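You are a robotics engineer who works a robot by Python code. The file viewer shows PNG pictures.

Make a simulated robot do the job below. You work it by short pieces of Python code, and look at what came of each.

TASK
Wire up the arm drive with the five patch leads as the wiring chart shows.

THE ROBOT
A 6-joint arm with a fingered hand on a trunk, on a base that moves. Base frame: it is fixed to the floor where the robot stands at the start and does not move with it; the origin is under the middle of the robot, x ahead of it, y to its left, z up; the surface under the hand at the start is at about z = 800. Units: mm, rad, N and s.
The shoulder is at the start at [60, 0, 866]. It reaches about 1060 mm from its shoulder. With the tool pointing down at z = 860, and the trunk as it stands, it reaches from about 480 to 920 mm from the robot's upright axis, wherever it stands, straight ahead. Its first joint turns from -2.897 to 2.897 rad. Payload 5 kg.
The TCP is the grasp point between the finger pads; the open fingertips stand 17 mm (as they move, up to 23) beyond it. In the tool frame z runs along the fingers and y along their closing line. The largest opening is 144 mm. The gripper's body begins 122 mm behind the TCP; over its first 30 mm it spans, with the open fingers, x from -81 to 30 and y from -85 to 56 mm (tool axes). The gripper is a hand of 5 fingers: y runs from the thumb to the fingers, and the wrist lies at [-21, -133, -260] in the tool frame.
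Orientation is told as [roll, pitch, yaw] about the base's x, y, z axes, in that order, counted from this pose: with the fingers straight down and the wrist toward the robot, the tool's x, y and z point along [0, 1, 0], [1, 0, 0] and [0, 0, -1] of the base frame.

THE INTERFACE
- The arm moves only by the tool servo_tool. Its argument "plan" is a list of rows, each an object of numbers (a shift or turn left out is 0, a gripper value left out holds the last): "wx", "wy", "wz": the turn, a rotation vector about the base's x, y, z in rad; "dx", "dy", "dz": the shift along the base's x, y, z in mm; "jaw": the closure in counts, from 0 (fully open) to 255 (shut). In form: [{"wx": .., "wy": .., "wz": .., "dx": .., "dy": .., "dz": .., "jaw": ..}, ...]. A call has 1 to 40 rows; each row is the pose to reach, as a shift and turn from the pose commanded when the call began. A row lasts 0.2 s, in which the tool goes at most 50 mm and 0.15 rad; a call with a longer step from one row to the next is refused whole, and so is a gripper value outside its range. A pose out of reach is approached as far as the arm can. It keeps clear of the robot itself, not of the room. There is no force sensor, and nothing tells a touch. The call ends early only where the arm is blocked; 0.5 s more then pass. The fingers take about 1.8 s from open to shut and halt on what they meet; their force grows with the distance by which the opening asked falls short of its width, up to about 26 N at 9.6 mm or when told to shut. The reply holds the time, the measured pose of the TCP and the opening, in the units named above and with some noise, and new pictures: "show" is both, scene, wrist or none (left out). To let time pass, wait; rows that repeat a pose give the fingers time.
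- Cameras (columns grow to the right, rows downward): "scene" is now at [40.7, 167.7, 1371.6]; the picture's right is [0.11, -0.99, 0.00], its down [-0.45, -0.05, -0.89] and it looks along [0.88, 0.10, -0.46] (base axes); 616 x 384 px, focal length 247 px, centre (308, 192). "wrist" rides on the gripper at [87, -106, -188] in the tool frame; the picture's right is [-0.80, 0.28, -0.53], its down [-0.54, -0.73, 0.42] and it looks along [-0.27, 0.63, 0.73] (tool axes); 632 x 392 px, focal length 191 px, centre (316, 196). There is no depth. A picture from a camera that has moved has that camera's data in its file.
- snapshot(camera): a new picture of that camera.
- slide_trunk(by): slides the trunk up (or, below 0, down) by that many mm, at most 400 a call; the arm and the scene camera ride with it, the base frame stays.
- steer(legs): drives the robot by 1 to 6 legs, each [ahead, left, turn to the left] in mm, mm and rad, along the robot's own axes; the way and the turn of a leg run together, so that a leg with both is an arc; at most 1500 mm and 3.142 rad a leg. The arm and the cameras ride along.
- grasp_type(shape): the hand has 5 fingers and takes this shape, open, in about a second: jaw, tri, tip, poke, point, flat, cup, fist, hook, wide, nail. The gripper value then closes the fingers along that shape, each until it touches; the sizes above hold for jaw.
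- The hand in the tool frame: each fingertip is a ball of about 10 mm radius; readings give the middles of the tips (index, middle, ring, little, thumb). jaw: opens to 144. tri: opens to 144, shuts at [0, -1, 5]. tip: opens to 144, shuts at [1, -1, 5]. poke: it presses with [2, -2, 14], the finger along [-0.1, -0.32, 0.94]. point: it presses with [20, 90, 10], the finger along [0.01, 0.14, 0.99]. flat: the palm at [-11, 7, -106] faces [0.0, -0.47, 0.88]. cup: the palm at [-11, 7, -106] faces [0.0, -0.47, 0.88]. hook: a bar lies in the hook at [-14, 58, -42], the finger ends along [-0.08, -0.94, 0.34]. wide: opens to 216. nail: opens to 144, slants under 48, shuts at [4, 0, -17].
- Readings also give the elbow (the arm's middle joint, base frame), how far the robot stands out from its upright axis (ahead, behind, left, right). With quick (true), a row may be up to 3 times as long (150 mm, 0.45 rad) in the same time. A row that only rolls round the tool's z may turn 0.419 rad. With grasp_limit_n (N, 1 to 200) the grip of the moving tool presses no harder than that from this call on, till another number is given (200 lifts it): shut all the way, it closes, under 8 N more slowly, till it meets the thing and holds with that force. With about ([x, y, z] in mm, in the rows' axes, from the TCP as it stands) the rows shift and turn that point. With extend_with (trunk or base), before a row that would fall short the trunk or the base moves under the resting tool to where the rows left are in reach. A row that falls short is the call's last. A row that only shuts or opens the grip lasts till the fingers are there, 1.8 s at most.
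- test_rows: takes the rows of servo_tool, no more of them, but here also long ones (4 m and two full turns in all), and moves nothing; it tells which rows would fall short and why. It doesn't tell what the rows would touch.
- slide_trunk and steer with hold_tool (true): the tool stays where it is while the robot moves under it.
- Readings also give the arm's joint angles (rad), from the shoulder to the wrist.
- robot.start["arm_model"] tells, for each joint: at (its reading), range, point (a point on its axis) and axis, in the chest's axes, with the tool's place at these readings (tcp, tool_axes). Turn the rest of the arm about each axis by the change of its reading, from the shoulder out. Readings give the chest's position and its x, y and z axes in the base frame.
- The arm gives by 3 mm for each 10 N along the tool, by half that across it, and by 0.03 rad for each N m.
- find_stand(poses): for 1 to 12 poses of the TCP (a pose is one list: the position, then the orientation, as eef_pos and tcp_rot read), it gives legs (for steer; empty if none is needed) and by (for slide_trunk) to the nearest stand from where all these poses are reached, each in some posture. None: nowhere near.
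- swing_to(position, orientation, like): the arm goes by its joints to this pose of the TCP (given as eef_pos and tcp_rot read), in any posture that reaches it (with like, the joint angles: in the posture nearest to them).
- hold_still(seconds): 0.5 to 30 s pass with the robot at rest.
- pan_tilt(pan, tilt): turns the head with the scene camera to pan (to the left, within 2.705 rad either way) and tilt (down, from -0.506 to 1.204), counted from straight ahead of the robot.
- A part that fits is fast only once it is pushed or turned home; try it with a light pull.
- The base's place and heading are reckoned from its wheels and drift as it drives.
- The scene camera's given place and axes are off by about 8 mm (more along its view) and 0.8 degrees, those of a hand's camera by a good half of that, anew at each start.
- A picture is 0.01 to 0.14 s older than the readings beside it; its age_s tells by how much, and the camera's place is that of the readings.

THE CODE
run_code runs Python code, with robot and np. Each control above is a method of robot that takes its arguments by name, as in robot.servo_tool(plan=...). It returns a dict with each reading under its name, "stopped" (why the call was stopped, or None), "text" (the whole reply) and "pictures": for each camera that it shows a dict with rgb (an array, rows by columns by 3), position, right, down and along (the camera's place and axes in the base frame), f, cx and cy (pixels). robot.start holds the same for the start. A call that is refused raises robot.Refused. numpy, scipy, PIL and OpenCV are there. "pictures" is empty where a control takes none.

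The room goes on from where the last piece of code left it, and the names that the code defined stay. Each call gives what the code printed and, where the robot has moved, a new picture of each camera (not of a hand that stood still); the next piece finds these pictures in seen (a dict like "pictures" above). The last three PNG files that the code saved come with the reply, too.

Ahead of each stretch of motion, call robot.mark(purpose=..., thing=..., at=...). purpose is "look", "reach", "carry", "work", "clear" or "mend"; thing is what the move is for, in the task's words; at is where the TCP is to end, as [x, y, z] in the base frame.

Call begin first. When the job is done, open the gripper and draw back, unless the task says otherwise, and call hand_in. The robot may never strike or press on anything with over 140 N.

Request:
begin()

```text
The code runs in /workdir/runs/start0.
time_s: 0.0
eef_pos: [531.5, -49.9, 948.5]
tcp_rot: [-0.001, 0.001, -0.001]
width: 143.9
shape: jaw
fingertips: [[8.6, 80.4, 4.9], [-15.5, 81.5, 5.8], [-38.6, 82.8, -0.6], [-61.1, 79.8, -26.1], [0.0, -83.2, 2.3]]
joint angles: [0.208, -0.3, 0.0, 1.984, -0.087, 0.969, -0.539]
elbow: [-6.7, 16.7, 1211.8]
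trunk travel left (down, up): [-275.0, 315.0]
robot x, y, heading: [-0.9, 0.1, -0.002]
stands out: [639.0, 319.0, 319.0, 319.0]
chest position: [0.6, 0.8, 865.7]
chest axes: [[1.0, 0.0, -0.0004], [0.0, 1.0, -0.0003], [0.0004, 0.0003, 1.0]]
head pan, tilt: [0.115, 0.473]
at 0 s; pictures: scene, wrist
```

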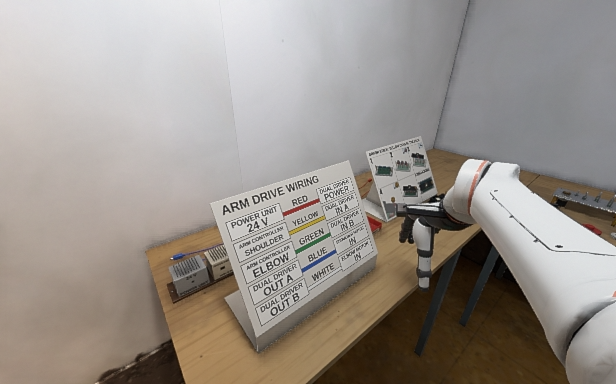

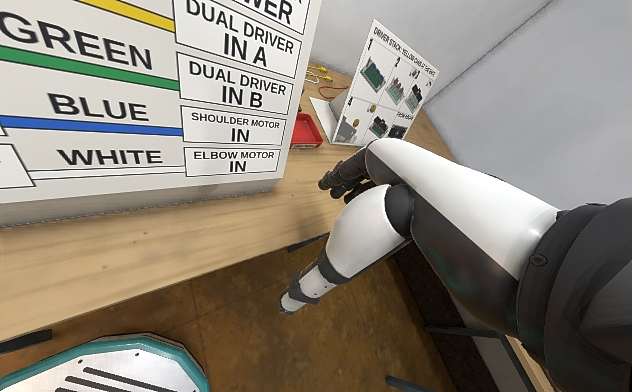

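```python
import numpy as np, cv2, os
from PIL import Image
print(robot.start.keys())
for k,v in robot.start.items():
    if k not in('pictures','text'): print(k,v)
for k,p in robot.start['pictures'].items():
    print(k,{a:b for a,b in p.items() if a!='rgb'})
def save(p,name,crop=None,s=2):
    im=p['rgb'] if isinstance(p,dict) else p
    if crop: im=im[crop[1]:crop[3],crop[0]:crop[2]]
    im=cv2.resize(im,None,fx=s,fy=s,interpolation=cv2.INTER_CUBIC)
    Image.fromarray(im).save(name)
save(robot.start['pictures']['scene'],'a.png',(150,120,450,370),4)
print(os.getcwd())
print([m for m in dir(robot) if not m.startswith('_')])
```

```text
dict_keys(['stopped', 'text', 'time_s', 'eef_pos', 'tcp_rot', 'width', 'shape', 'fingertips', 'joint angles', 'elbow', 'trunk travel left (down, up)', 'robot x, y, heading', 'stands out', 'chest position', 'chest axes', 'head pan, tilt', 'pictures', 'arm_model'])
stopped None
time_s 0.0
eef_pos [531.5, -49.9, 948.5]
tcp_rot [-0.001, 0.001, -0.001]
width 143.9
shape jaw
fingertips [[8.6, 80.4, 4.9], [-15.5, 81.5, 5.8], [-38.6, 82.8, -0.6], [-61.1, 79.8, -26.1], [0.0, -83.2, 2.3]]
joint angles [0.208, -0.3, 0.0, 1.984, -0.087, 0.969, -0.539]
elbow [-6.7, 16.7, 1211.8]
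trunk travel left (down, up) [-275.0, 315.0]
robot x, y, heading [-0.9, 0.1, -0.002]
stands out [639.0, 319.0, 319.0, 319.0]
chest position [0.6, 0.8, 865.7]
chest axes [[1.0, 0.0, -0.0004], [0.0, 1.0, -0.0003], [0.0004, 0.0003, 1.0]]
head pan, tilt [0.115, 0.473]
arm_model {'at': [0.20839, -0.30072, 0.0, 1.98479, -0.08762, 0.96796, -0.53948], 'range': [[-2.86234, 2.86234], [-1.46608, 2.05949], [0.0, 0.0], [0.03491, 2.56563], [-2.86234, 2.86234], [-2.86234, 2.86234], [-3.00197, 3.00197]], 'point': [[59.7, -0.2, -171.4], [59.7, -0.3, 0.3], [28.9, 6.2, 101.6], [-6.4, 13.6, 349.7], [125.5, -14.3, 373.8], [396.7, -71.7, 342.3], [438.9, -71.7, 286.5]], 'axis': [[0.0004, 0.0003, -1.0], [0.2069, 0.9784, 0.0004], [0.0, 0.0, 0.0], [0.2069, 0.9784, 0.0004], [0.9721, -0.2055, -0.1127], [0.6564, 0.7429, -0.1314], [0.6022, 0.0001, -0.7984]], 'slides': [False, False, False, False, False, False, False], 'tcp': [530.2, -50.3, 82.2], 'tool_axes': [[0.0, 1.0, 0.0001], [1.0, 0.0, 0.0004], [0.0004, 0.0001, -1.0]]}
scene {'position': array([  40.7,  167.7, 1371.6]), 'right': array([ 1.141e-01, -9.935e-01,  2.000e-04]), 'down': array([-0.4522, -0.0522, -0.8904]), 'along': array([ 0.8846,  0.1015, -0.4552]), 'f': 247.4, 'cx': 308.0, 'cy': 192.0, 'age_s': 0.03}
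wrist {'position': array([ 425. ,   36.4, 1135.3]), 'right': array([ 0.284 , -0.7963,  0.5341]), 'down': array([-0.7251, -0.5429, -0.4238]), 'along': array([ 0.6274, -0.2669, -0.7316]), 'f': 191.2, 'cx': 316.0, 'cy': 196.0, 'age_s': 0.044}
/workdir/runs/start0
['Refused', 'start']
at 0 s; pictures: a.png
```

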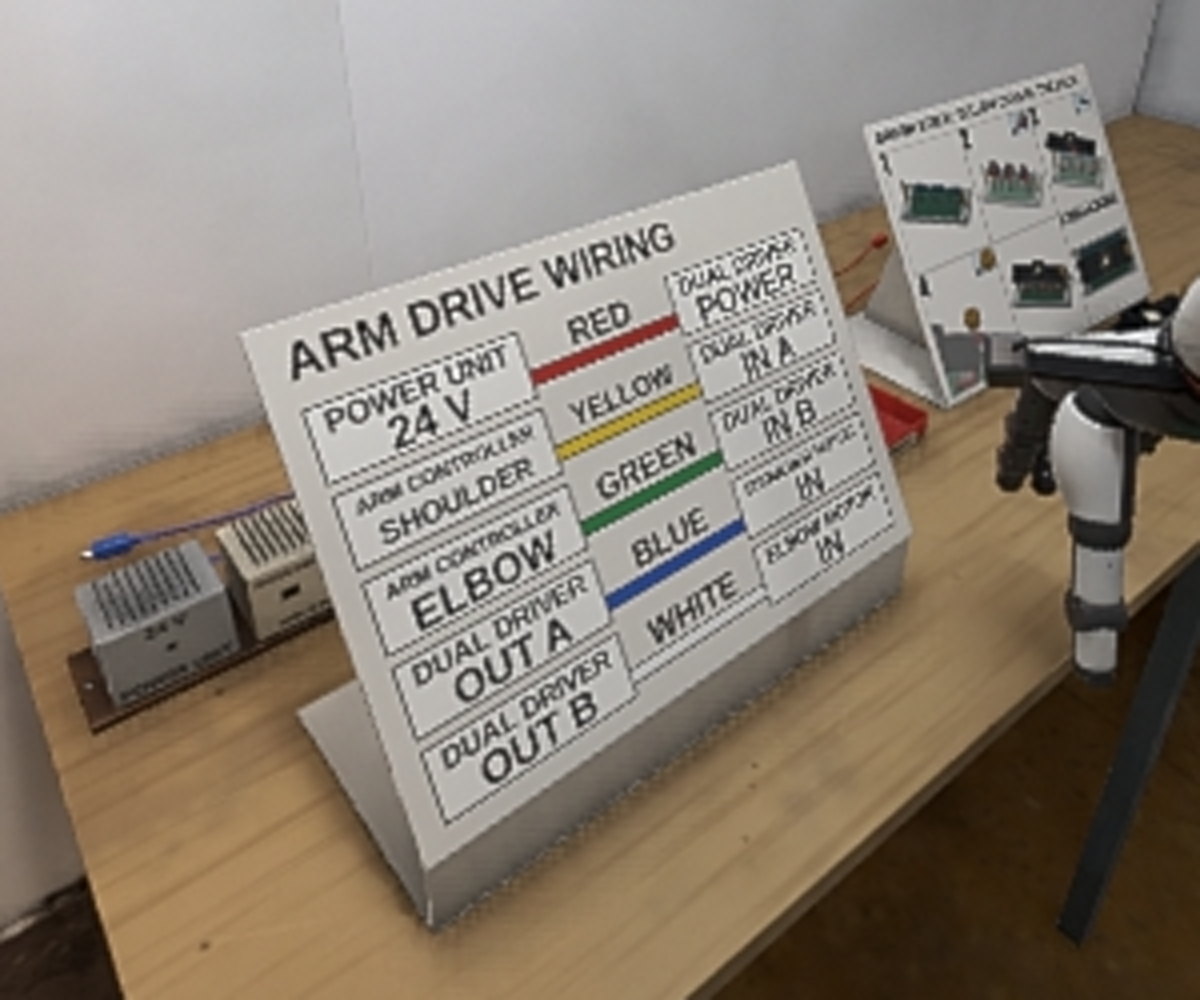

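```python
robot.mark(purpose="look",thing="arm drive and patch leads",at=[531.5,-49.9,948.5])
r=robot.pan_tilt(pan=-0.9,tilt=0.5)
print(r['text'])
p1=r['pictures']['scene']
save(p1,'a.png',None,2)
```

```text
time_s: 1.7
eef_pos: [531.5, -49.9, 948.5]
tcp_rot: [-0.001, 0.001, -0.001]
width: 143.9
shape: jaw
fingertips: [[8.6, 80.4, 4.9], [-15.5, 81.5, 5.8], [-38.6, 82.8, -0.6], [-61.1, 79.8, -26.1], [0.0, -83.2, 2.3]]
joint angles: [0.208, -0.3, 0.0, 1.984, -0.087, 0.969, -0.539]
elbow: [-6.7, 16.7, 1211.8]
trunk travel left (down, up): [-275.0, 315.0]
robot x, y, heading: [-0.9, 0.1, -0.002]
stands out: [639.0, 319.0, 319.0, 319.0]
chest position: [0.6, 0.7, 865.7]
chest axes: [[1.0, 0.0, -0.0004], [0.0, 1.0, -0.0003], [0.0004, 0.0003, 1.0]]
head pan, tilt: [-0.901, 0.499]
at 2 s; pictures: scene, wrist, a.png
```

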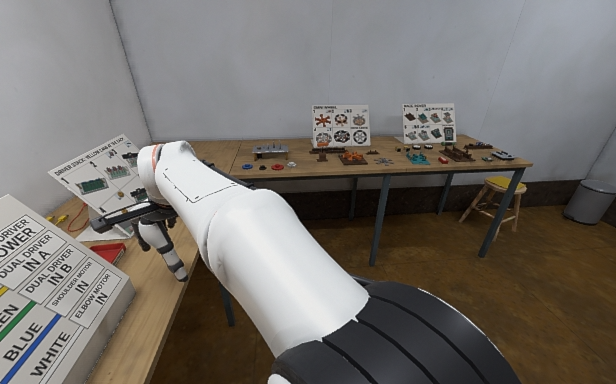

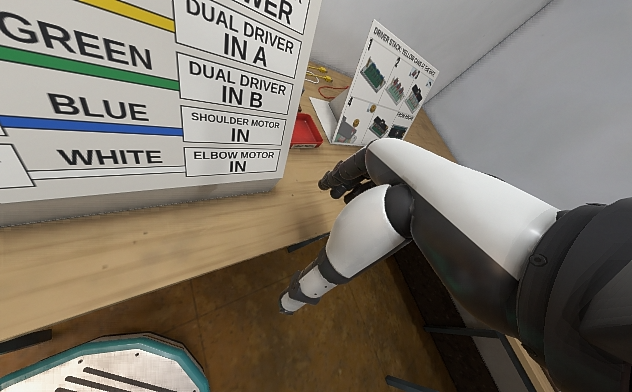

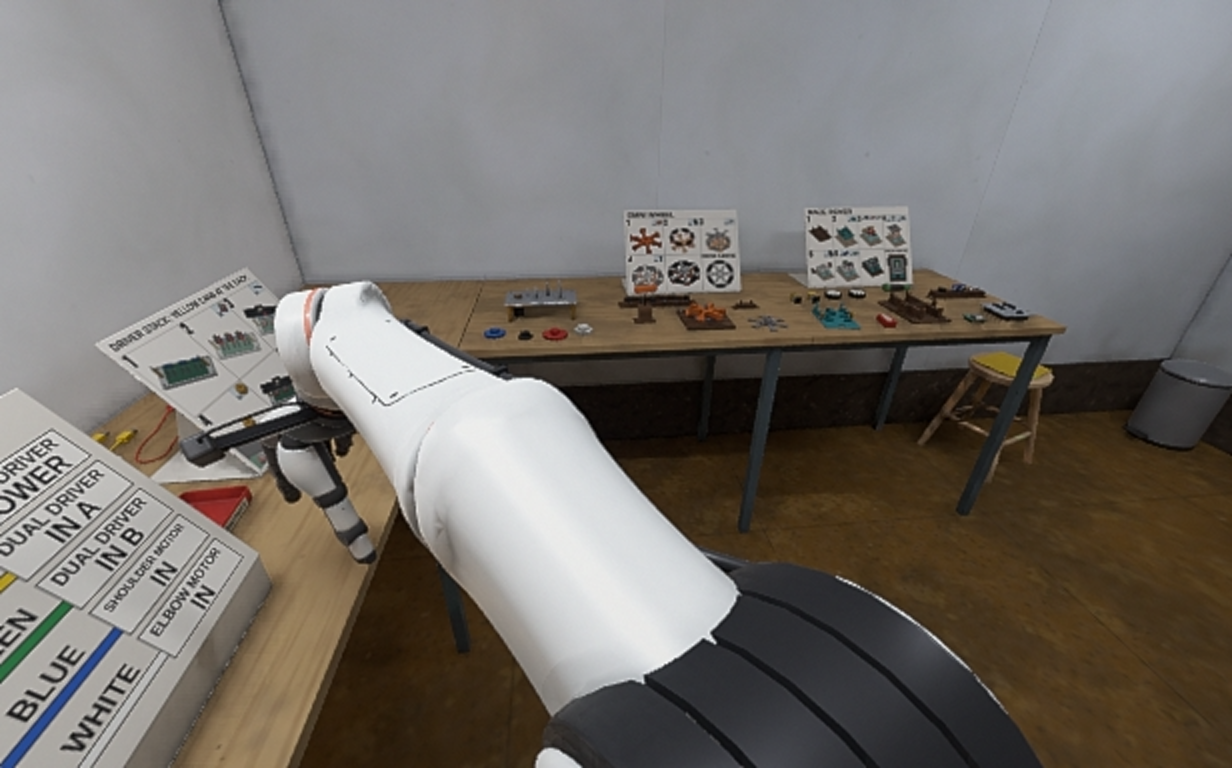

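```python
p0=robot.start['pictures']['scene']; w0=robot.start['pictures']['wrist']
def ray(p,u,v):
    d=np.array(p['along'])+np.array(p['right'])*(u-p['cx'])/p['f']+np.array(p['down'])*(v-p['cy'])/p['f']
    return np.array(p['position'],float),d/np.linalg.norm(d)
def onz(p,u,v,z=800):
    o,d=ray(p,u,v); return o+d*(z-o[2])/d[2]
def proj(p,X):
    d=np.array(X,float)-p['position']; z=d@p['along']
    return np.array([p['cx']+p['f']*(d@p['right'])/z,p['cy']+p['f']*(d@p['down'])/z])
def tri(obs):
    A=np.zeros((3,3));b=np.zeros(3)
    for p,u,v in obs:
        o,d=ray(p,u,v);M=np.eye(3)-np.outer(d,d);A+=M;b+=M@o
    X=np.linalg.solve(A,b)
    return X,[np.round(proj(p,X)-[u,v],1) for p,u,v in obs]
np.set_printoptions(precision=1,suppress=True,linewidth=150)
def c(x,y): return 150+x/4,120+y/4
for n,(u,v) in dict(chartFL=c(432,930),chartFR=c(905,590),chartBL=c(298,712),railFL=c(95,732),railBL=c(68,655),bluePlug=c(110,548),tableBL=(146,249),tableL=(185,383),tableF1=c(690,998),tableF2=c(1060,680),tableF3=c(1200,545),chart2FL=c(948,405),redplug=c(880,240),tray=c(922,440),back2=(440,149)).items():
    print(n,onz(p0,u,v))
print(p1['position'])
print(tri([(p0,*c(795,160)),(p1,8,195)]))
print(tri([(p0,*c(910,535)),(p1,129,276)]))
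save(w0,'a.png',None,2)
save(p0,'b.png',(140,220,260,320),8)
```

```text
chartFL [355.1 316.2 800. ]
chartFR [652.6  19.5 800. ]
chartBL [486.3 450.8 800. ]
railFL [455.2 580.4 800. ]
railBL [515.  639.5 800. ]
bluePlug [625.9 675.1 800. ]
tableBL [651.4 808.1 800. ]
tableL [280.2 445.4 800. ]
tableF1 [336.9 170.7 800. ]
tableF2 [574.8 -79.2 800. ]
tableF3 [ 734.2 -234.   800. ]
chart2FL [925.6 -58.6 800. ]
redplug [1338.2  -33.4  800. ]
tray [860.2 -23.2 800. ]
back2 [1989.7 -630.7  800. ]
[   2.7   77.6 1368.9]
(array([ 879.7,  118.8, 1078. ]), [array([ 0.2, -0.8]), array([0.3, 1.2])])
(array([739.8,  -0.7, 792.5]), [array([ 1.2, -2.2]), array([-0.1,  3. ])])
at 2 s; pictures: a.png, b.png
```

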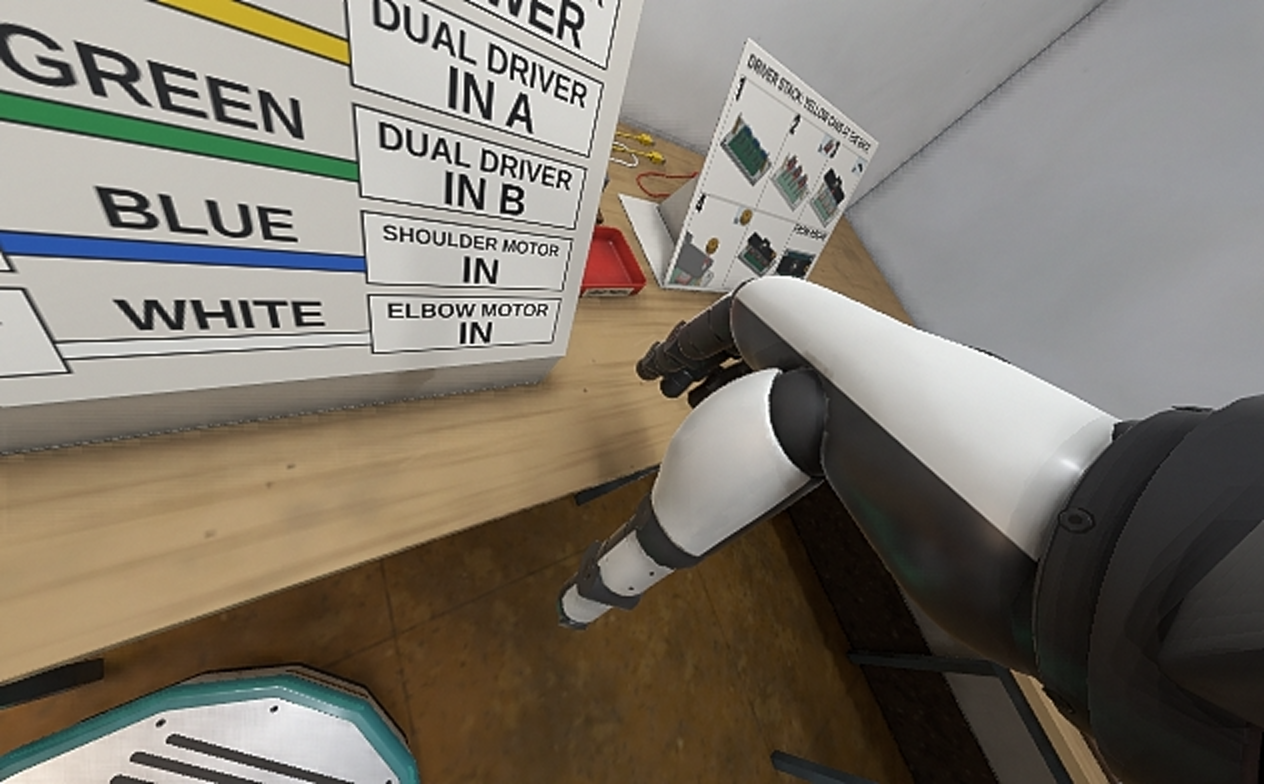

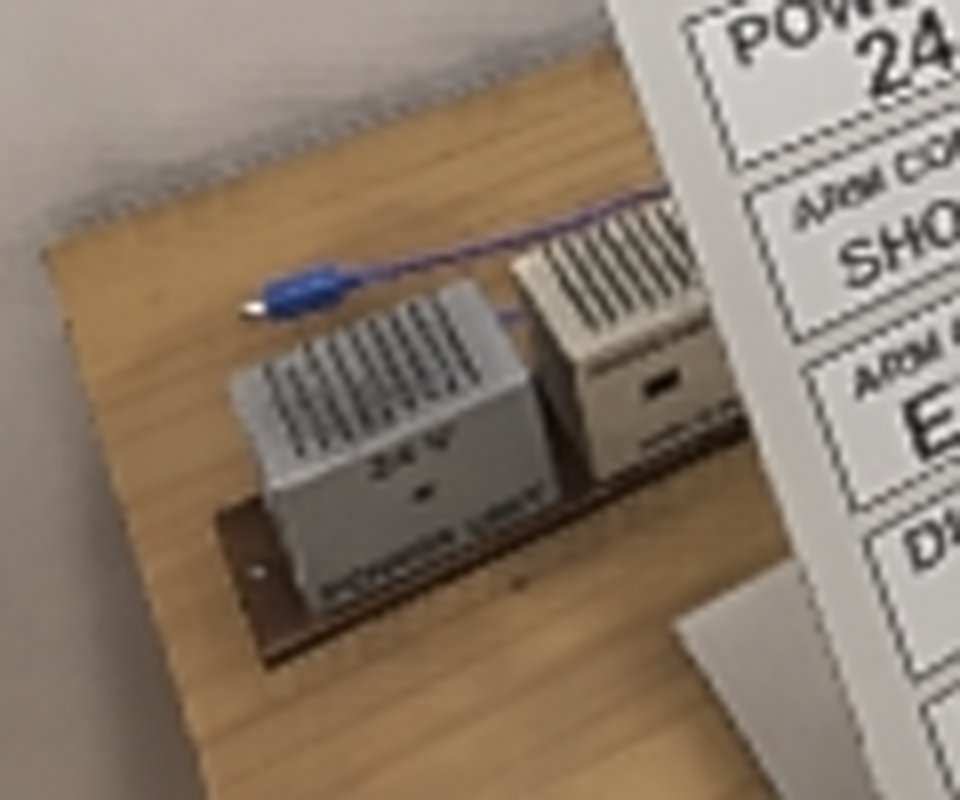

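```python
r=robot.pan_tilt(pan=1.2,tilt=0.75)
p2=r['pictures']['scene']
save(p2,'a.png',None,2)
U=np.array([1,1,0])/2**.5; V=np.array([-1,1,0])/2**.5; Z=np.array([0,0,1.])
def B(X): X=np.array(X,float); return np.array([X@U,X@V,X[2]])
def W(b): return b[0]*U+b[1]*V+b[2]*Z
print(p2['position'])
print(tri([(p0,*c(905,590)),(w0,276,190)]))
print(tri([(p0,*c(912,535)),(w0,283,178)]))
print(tri([(p0,*c(948,405)),(w0,332,144)]))
print(tri([(p0,*c(865,125)),(w0,374.5,19.5)]))
```

```text
[ -26.7  240.6 1344.8]
(array([700.4,   2.6, 752.4]), [array([1.5, 0.8]), array([-1.2, -1.9])])
(array([680.4,   9.8, 829.6]), [array([1.4, 0.9]), array([-1. , -2.1])])
(array([1174.2, -125. ,  635. ]), [array([0.4, 0.7]), array([ 0.1, -1. ])])
(array([1073.7,   35. , 1050.4]), [array([ 0.8, -0.4]), array([-1.5, -0.1])])
at 4 s; pictures: scene, wrist, a.png
```

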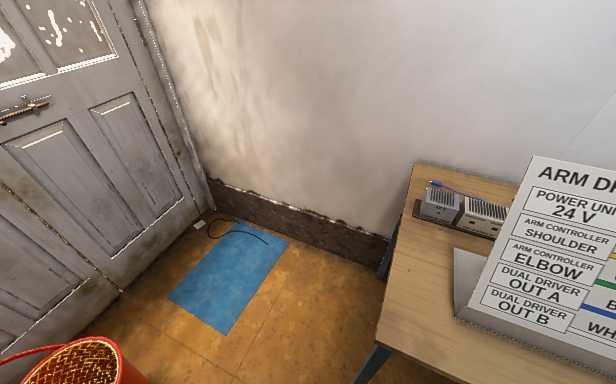

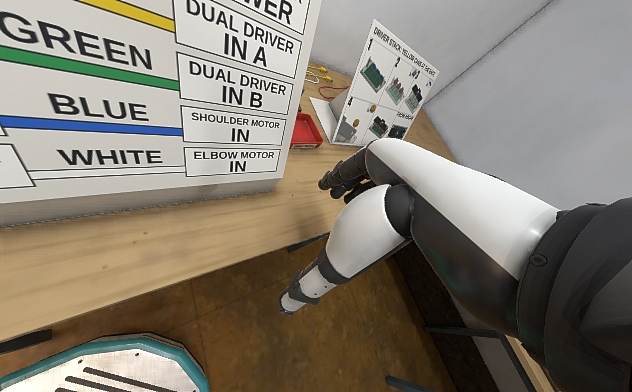

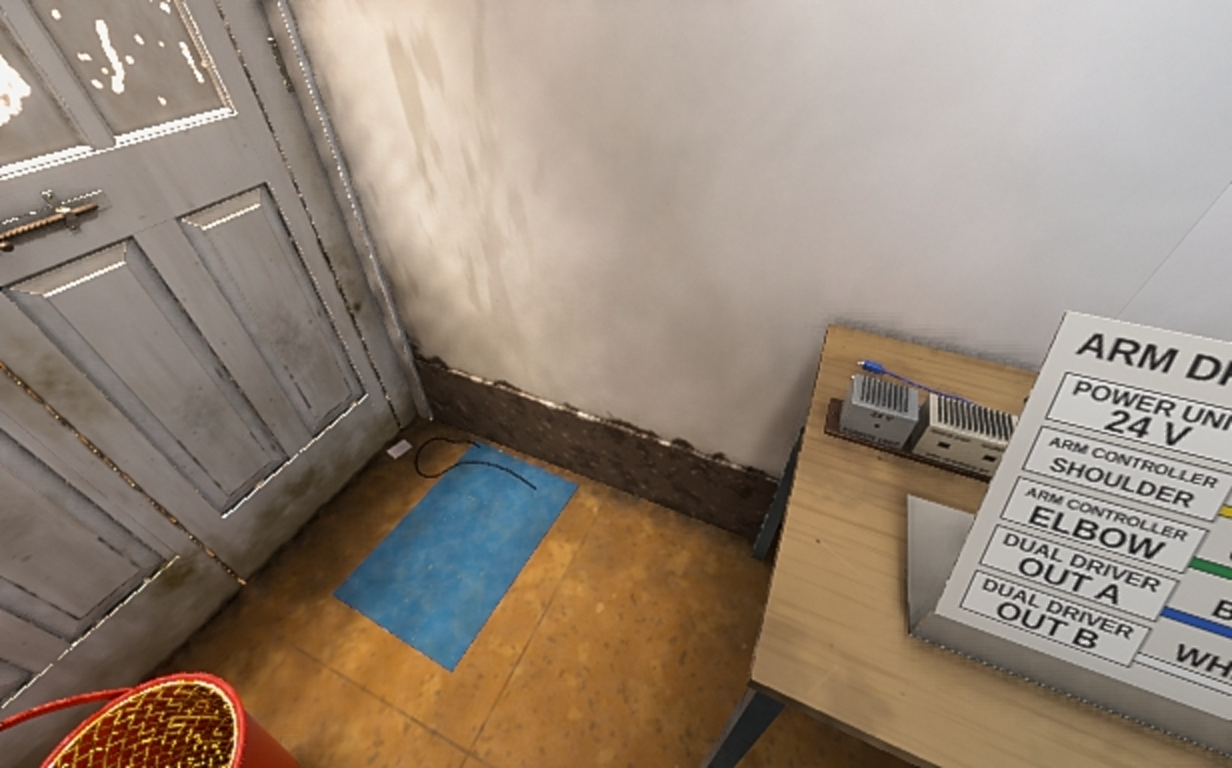

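```python
save(p2,'a.png',(370,140,616,384),5)
save(p0,'b.png',(140,150,430,384),4)
for n,o in dict(tableBL=[(p0,146,249),(p2,414.5,162)],chartFL=[(p0,*c(432,930)),(p2,455,317)],chartBL=[(p0,*c(298,712)),(p2,454,247.5)],chartTL=[(p0,*c(240,330)),(p2,533.5,155.5)],railFL=[(p0,*c(95,732)),(p2,412,216)],knot=[(p0,*c(204,945)),(p2,408.5,270.5)],
   k1=[(p0,*c(745,838)),(w0,105,267)],k2=[(p0,*c(752,766)),(w0,145.5,233.5)]).items():
    X,e=tri(o);print(n,X,B(X),e)
for n,(u,v) in dict(matA=(167,297),matB=(227,336),matC=(289,242),matD=(237,222),wall1=(216,210),wall2=(377,278),door=(121,291),bucketTop=(118,350)).items():
    print(n,B(onz(p2,u,v,0)))
```

```text
tableBL [762.9 925.3 683.3] [1193.7  114.8  683.3] [array([0.8, 2.3]), array([ 0.7, -2.2])]
chartFL [391.6 331.5 721.4] [511.3 -42.5 721.4] [array([1.2, 3. ]), array([ 0.8, -3.1])]
chartBL [549.6 489.6 710.4] [734.8 -42.4 710.4] [array([0.8, 1.9]), array([ 0.5, -2. ])]
chartTL [ 518.8  453.5 1078.3] [ 687.5  -46.2 1078.3] [array([1. , 2.2]), array([ 1., -3.])]
railFL [525.7 650.2 694.7] [831.5  88.1 694.7] [array([0.7, 1.7]), array([ 0.4, -1.7])]
knot [378.  480.6 700.2] [607.1  72.5 700.2] [array([1. , 2.7]), array([ 0.7, -2.3])]
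k1 [437.7 138.3 783.9] [ 407.3 -211.7  783.9] [array([1.6, 1.2]), array([-2.2, -3.2])]
k2 [491.4 133.8 780.2] [ 442.1 -252.8  780.2] [array([1.6, 1.3]), array([-1.9, -3.2])]
matA [ 387.6 1137.5    0. ]
matB [362.2 716.7   0. ]
matC [981.  690.8   0. ]
matD [ 984.9 1103.8    0. ]
wall1 [1017.9 1314.4    0. ]
wall2 [962.1 108.8   0. ]
door [ 309.4 1398.8    0. ]
bucketTop [ 105.4 1151.5    0. ]
at 4 s; pictures: a.png, b.png
```

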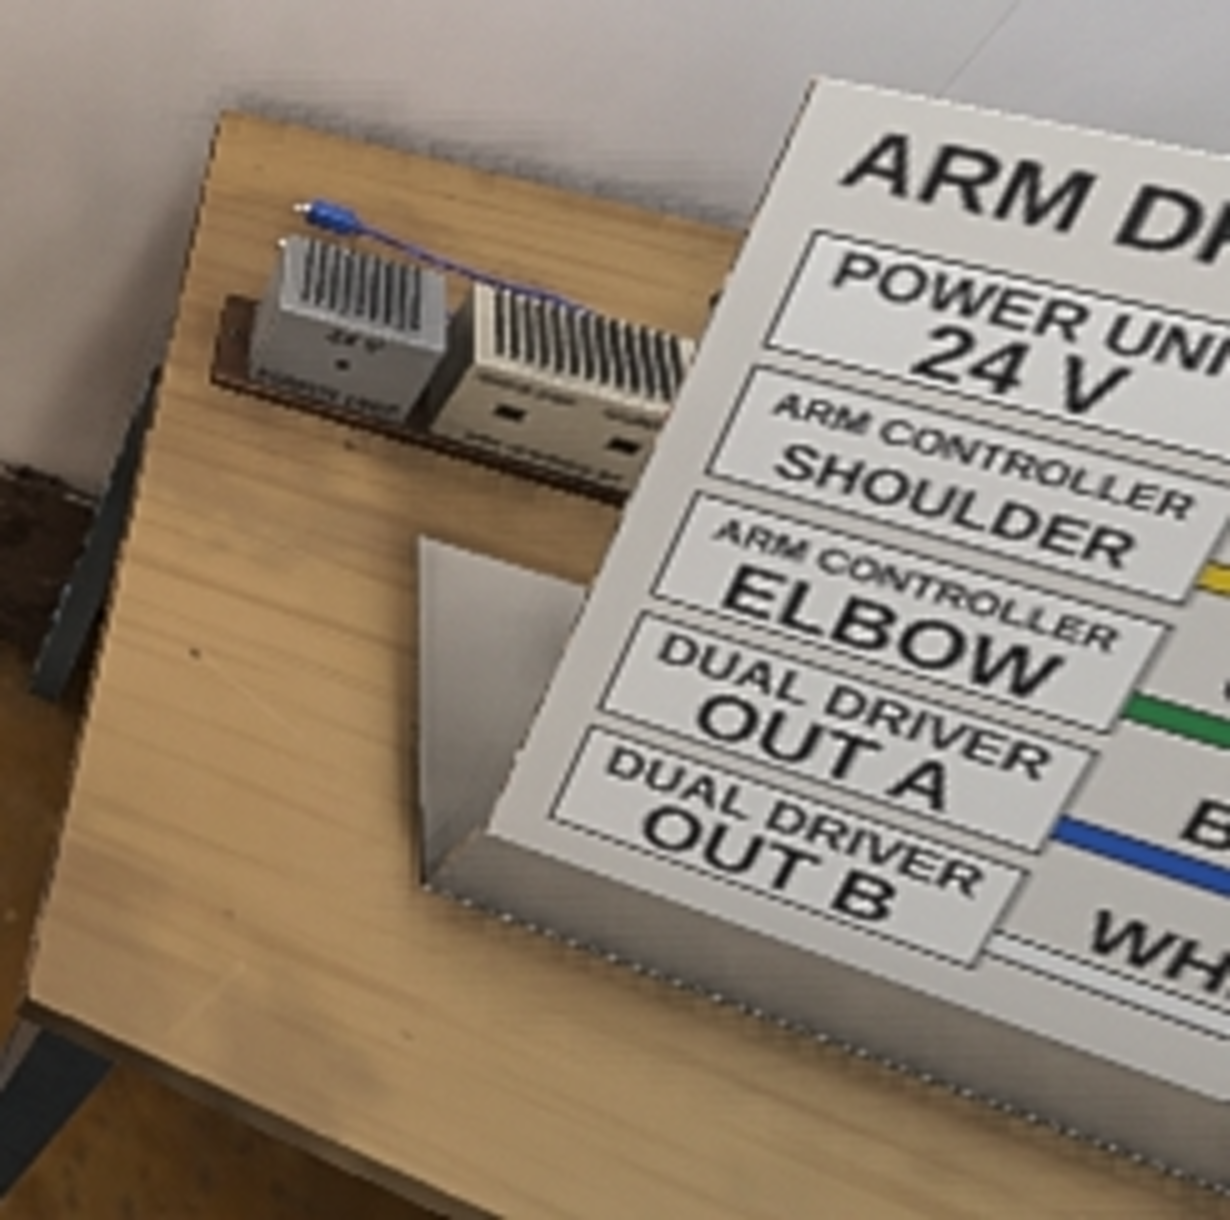

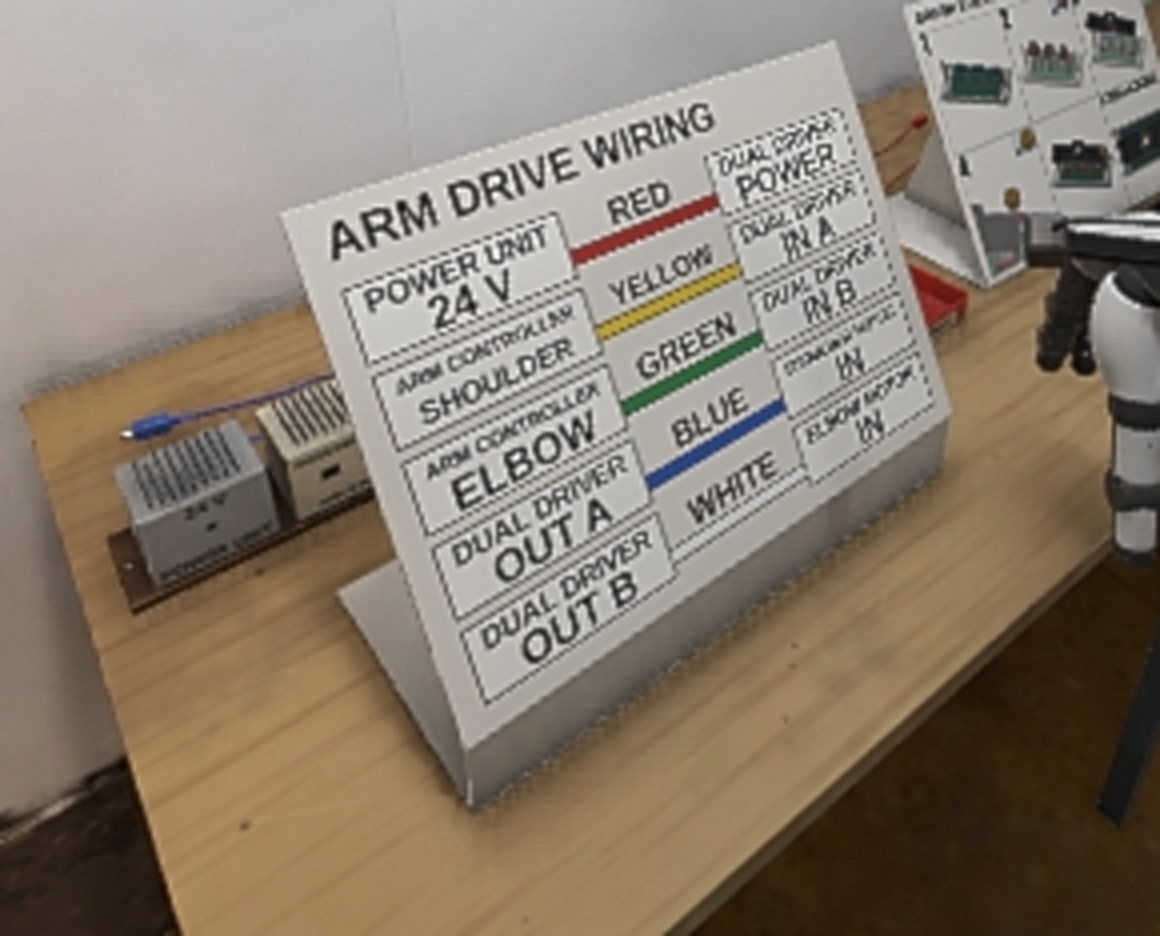

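```python
LOG=[]
def rec(r,tag=''):
    for k,p in r['pictures'].items():
        q=dict(p);q['cam']=k;q['tag']=tag;q['r']={a:b for a,b in r.items() if a not in('pictures','text','arm_model')};LOG.append(q)
    return r
robot.mark(purpose="look",thing="arm drive and patch leads",at=[531.5,-49.9,1258])
r=robot.slide_trunk(by=310)
r=rec(robot.pan_tilt(pan=0.3,tilt=0.75),'high')
print(r['text'])
p3=r['pictures']['scene']
save(p3,'a.png',None,2)
w3=rec(robot.snapshot(camera='wrist'),'high')['pictures']['wrist']
save(w3,'b.png',None,2)
```

```text
time_s: 9.9
eef_pos: [532.1, -49.3, 1255.8]
tcp_rot: [-0.001, 0.001, -0.001]
width: 143.9
shape: jaw
fingertips: [[8.6, 80.4, 4.9], [-15.5, 81.5, 5.8], [-38.6, 82.8, -0.6], [-61.1, 79.8, -26.1], [0.0, -83.2, 2.3]]
joint angles: [0.208, -0.298, 0.0, 1.979, -0.091, 0.972, -0.539]
elbow: [-7.2, 15.2, 1523.9]
trunk travel left (down, up): [-585.0, 5.0]
robot x, y, heading: [-0.9, 0.1, -0.002]
stands out: [639.0, 319.0, 319.0, 319.0]
chest position: [0.7, -0.1, 1174.3]
chest axes: [[1.0, 0.0, -0.0004], [0.0, 1.0, -0.0003], [0.0004, 0.0003, 1.0]]
head pan, tilt: [0.302, 0.75]
at 10 s; pictures: scene, wrist, a.png, b.png
```

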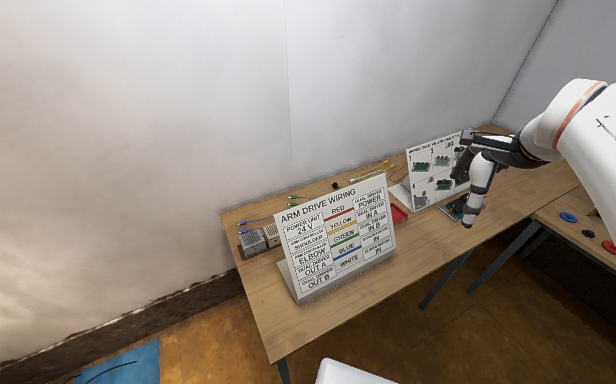

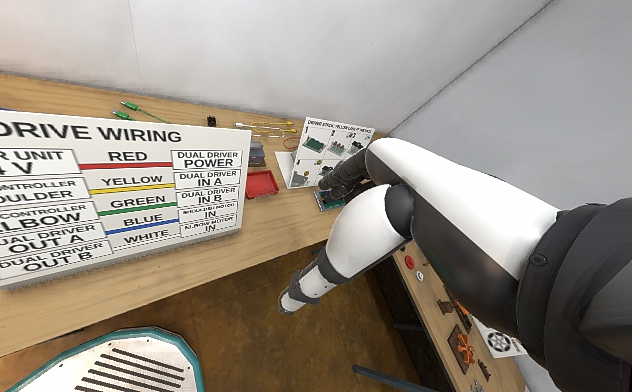

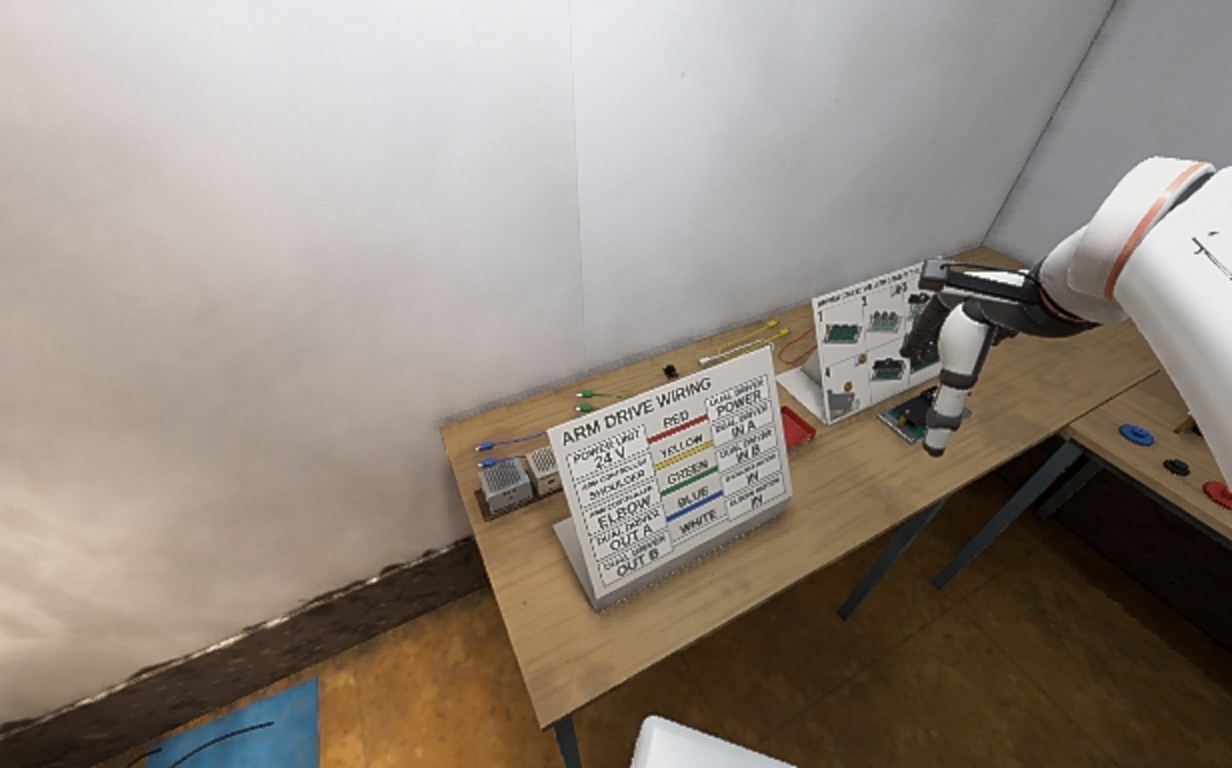

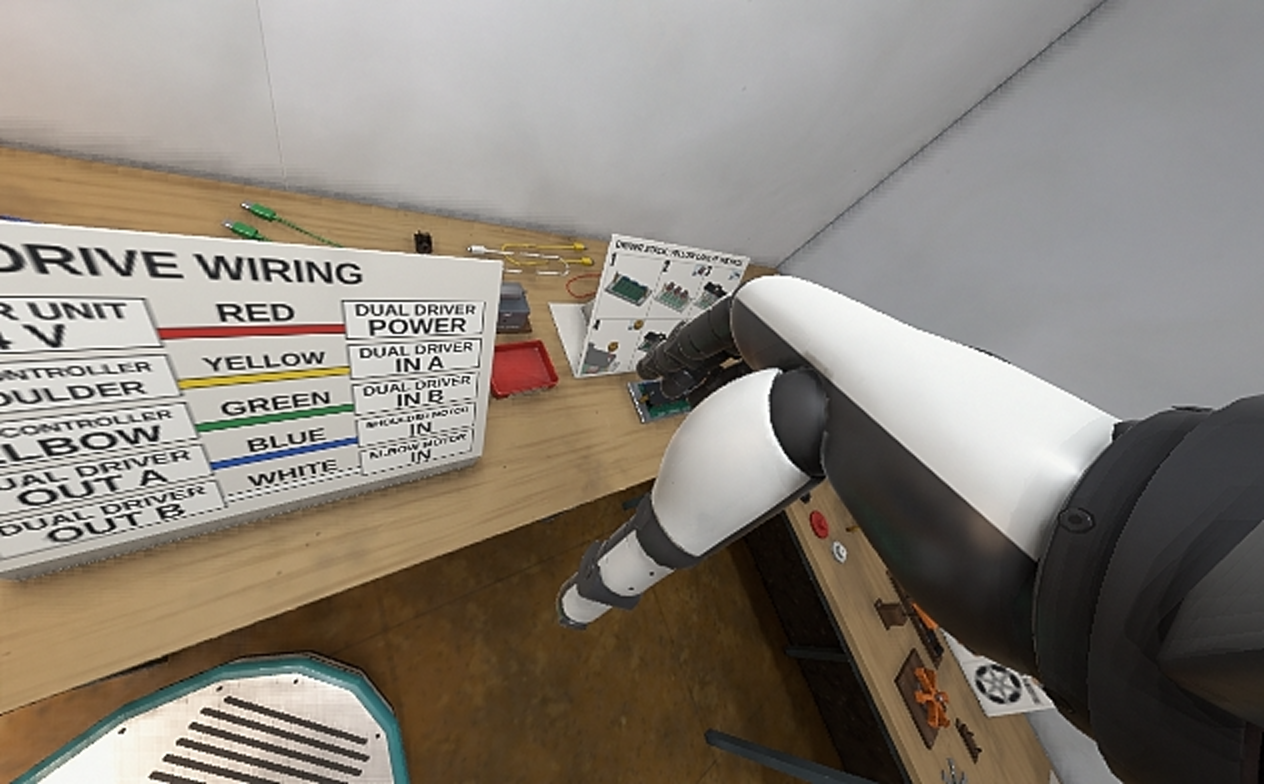

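```python
from PIL import ImageDraw
def view(p,name,crop=None,s=4,pts=None,step=None,gain=1.0):
    im=p['rgb'] if isinstance(p,dict) else p
    if crop is None: crop=(0,0,im.shape[1],im.shape[0])
    x0,y0,x1,y1=[int(a) for a in crop]
    x0=max(x0,0);y0=max(y0,0);x1=min(x1,im.shape[1]);y1=min(y1,im.shape[0])
    a=im[y0:y1,x0:x1].astype(np.float32)
    a=cv2.resize(a,None,fx=s,fy=s,interpolation=cv2.INTER_CUBIC)
    if gain!=1: a=255*(np.clip(a,0,255)/255)**(1/gain)
    I=Image.fromarray(np.clip(a,0,255).astype(np.uint8));d=ImageDraw.Draw(I)
    if step is None: step=10 if s>=5 else 20
    # pixel coords: continuous, (0,0)=corner of first pixel
    for x in range((x0//step+1)*step,x1,step):
        d.line([((x-x0)*s,0),((x-x0)*s,8)],fill=(255,0,255));d.text(((x-x0)*s+2,8),str(x),fill=(255,0,255))
    for y in range((y0//step+1)*step,y1,step):
        d.line([(0,(y-y0)*s),(8,(y-y0)*s)],fill=(255,0,255));d.text((10,(y-y0)*s-5),str(y),fill=(255,0,255))
    if pts is not None:
        for q in pts:
            if len(q)==4:
                d.line([((q[0]-x0)*s,(q[1]-y0)*s),((q[2]-x0)*s,(q[3]-y0)*s)],fill=(0,255,255))
            else:
                x,y=(q[0]-x0)*s,(q[1]-y0)*s;d.line([(x-4,y),(x+4,y)],fill=(0,255,255));d.line([(x,y-4),(x,y+4)],fill=(0,255,255))
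    I.save(name)
view(p3,'a.png',(210,130,480,384),5)
view(w3,'b.png',(100,90,380,260),5)
```

```text
at 10 s; pictures: a.png, b.png
```

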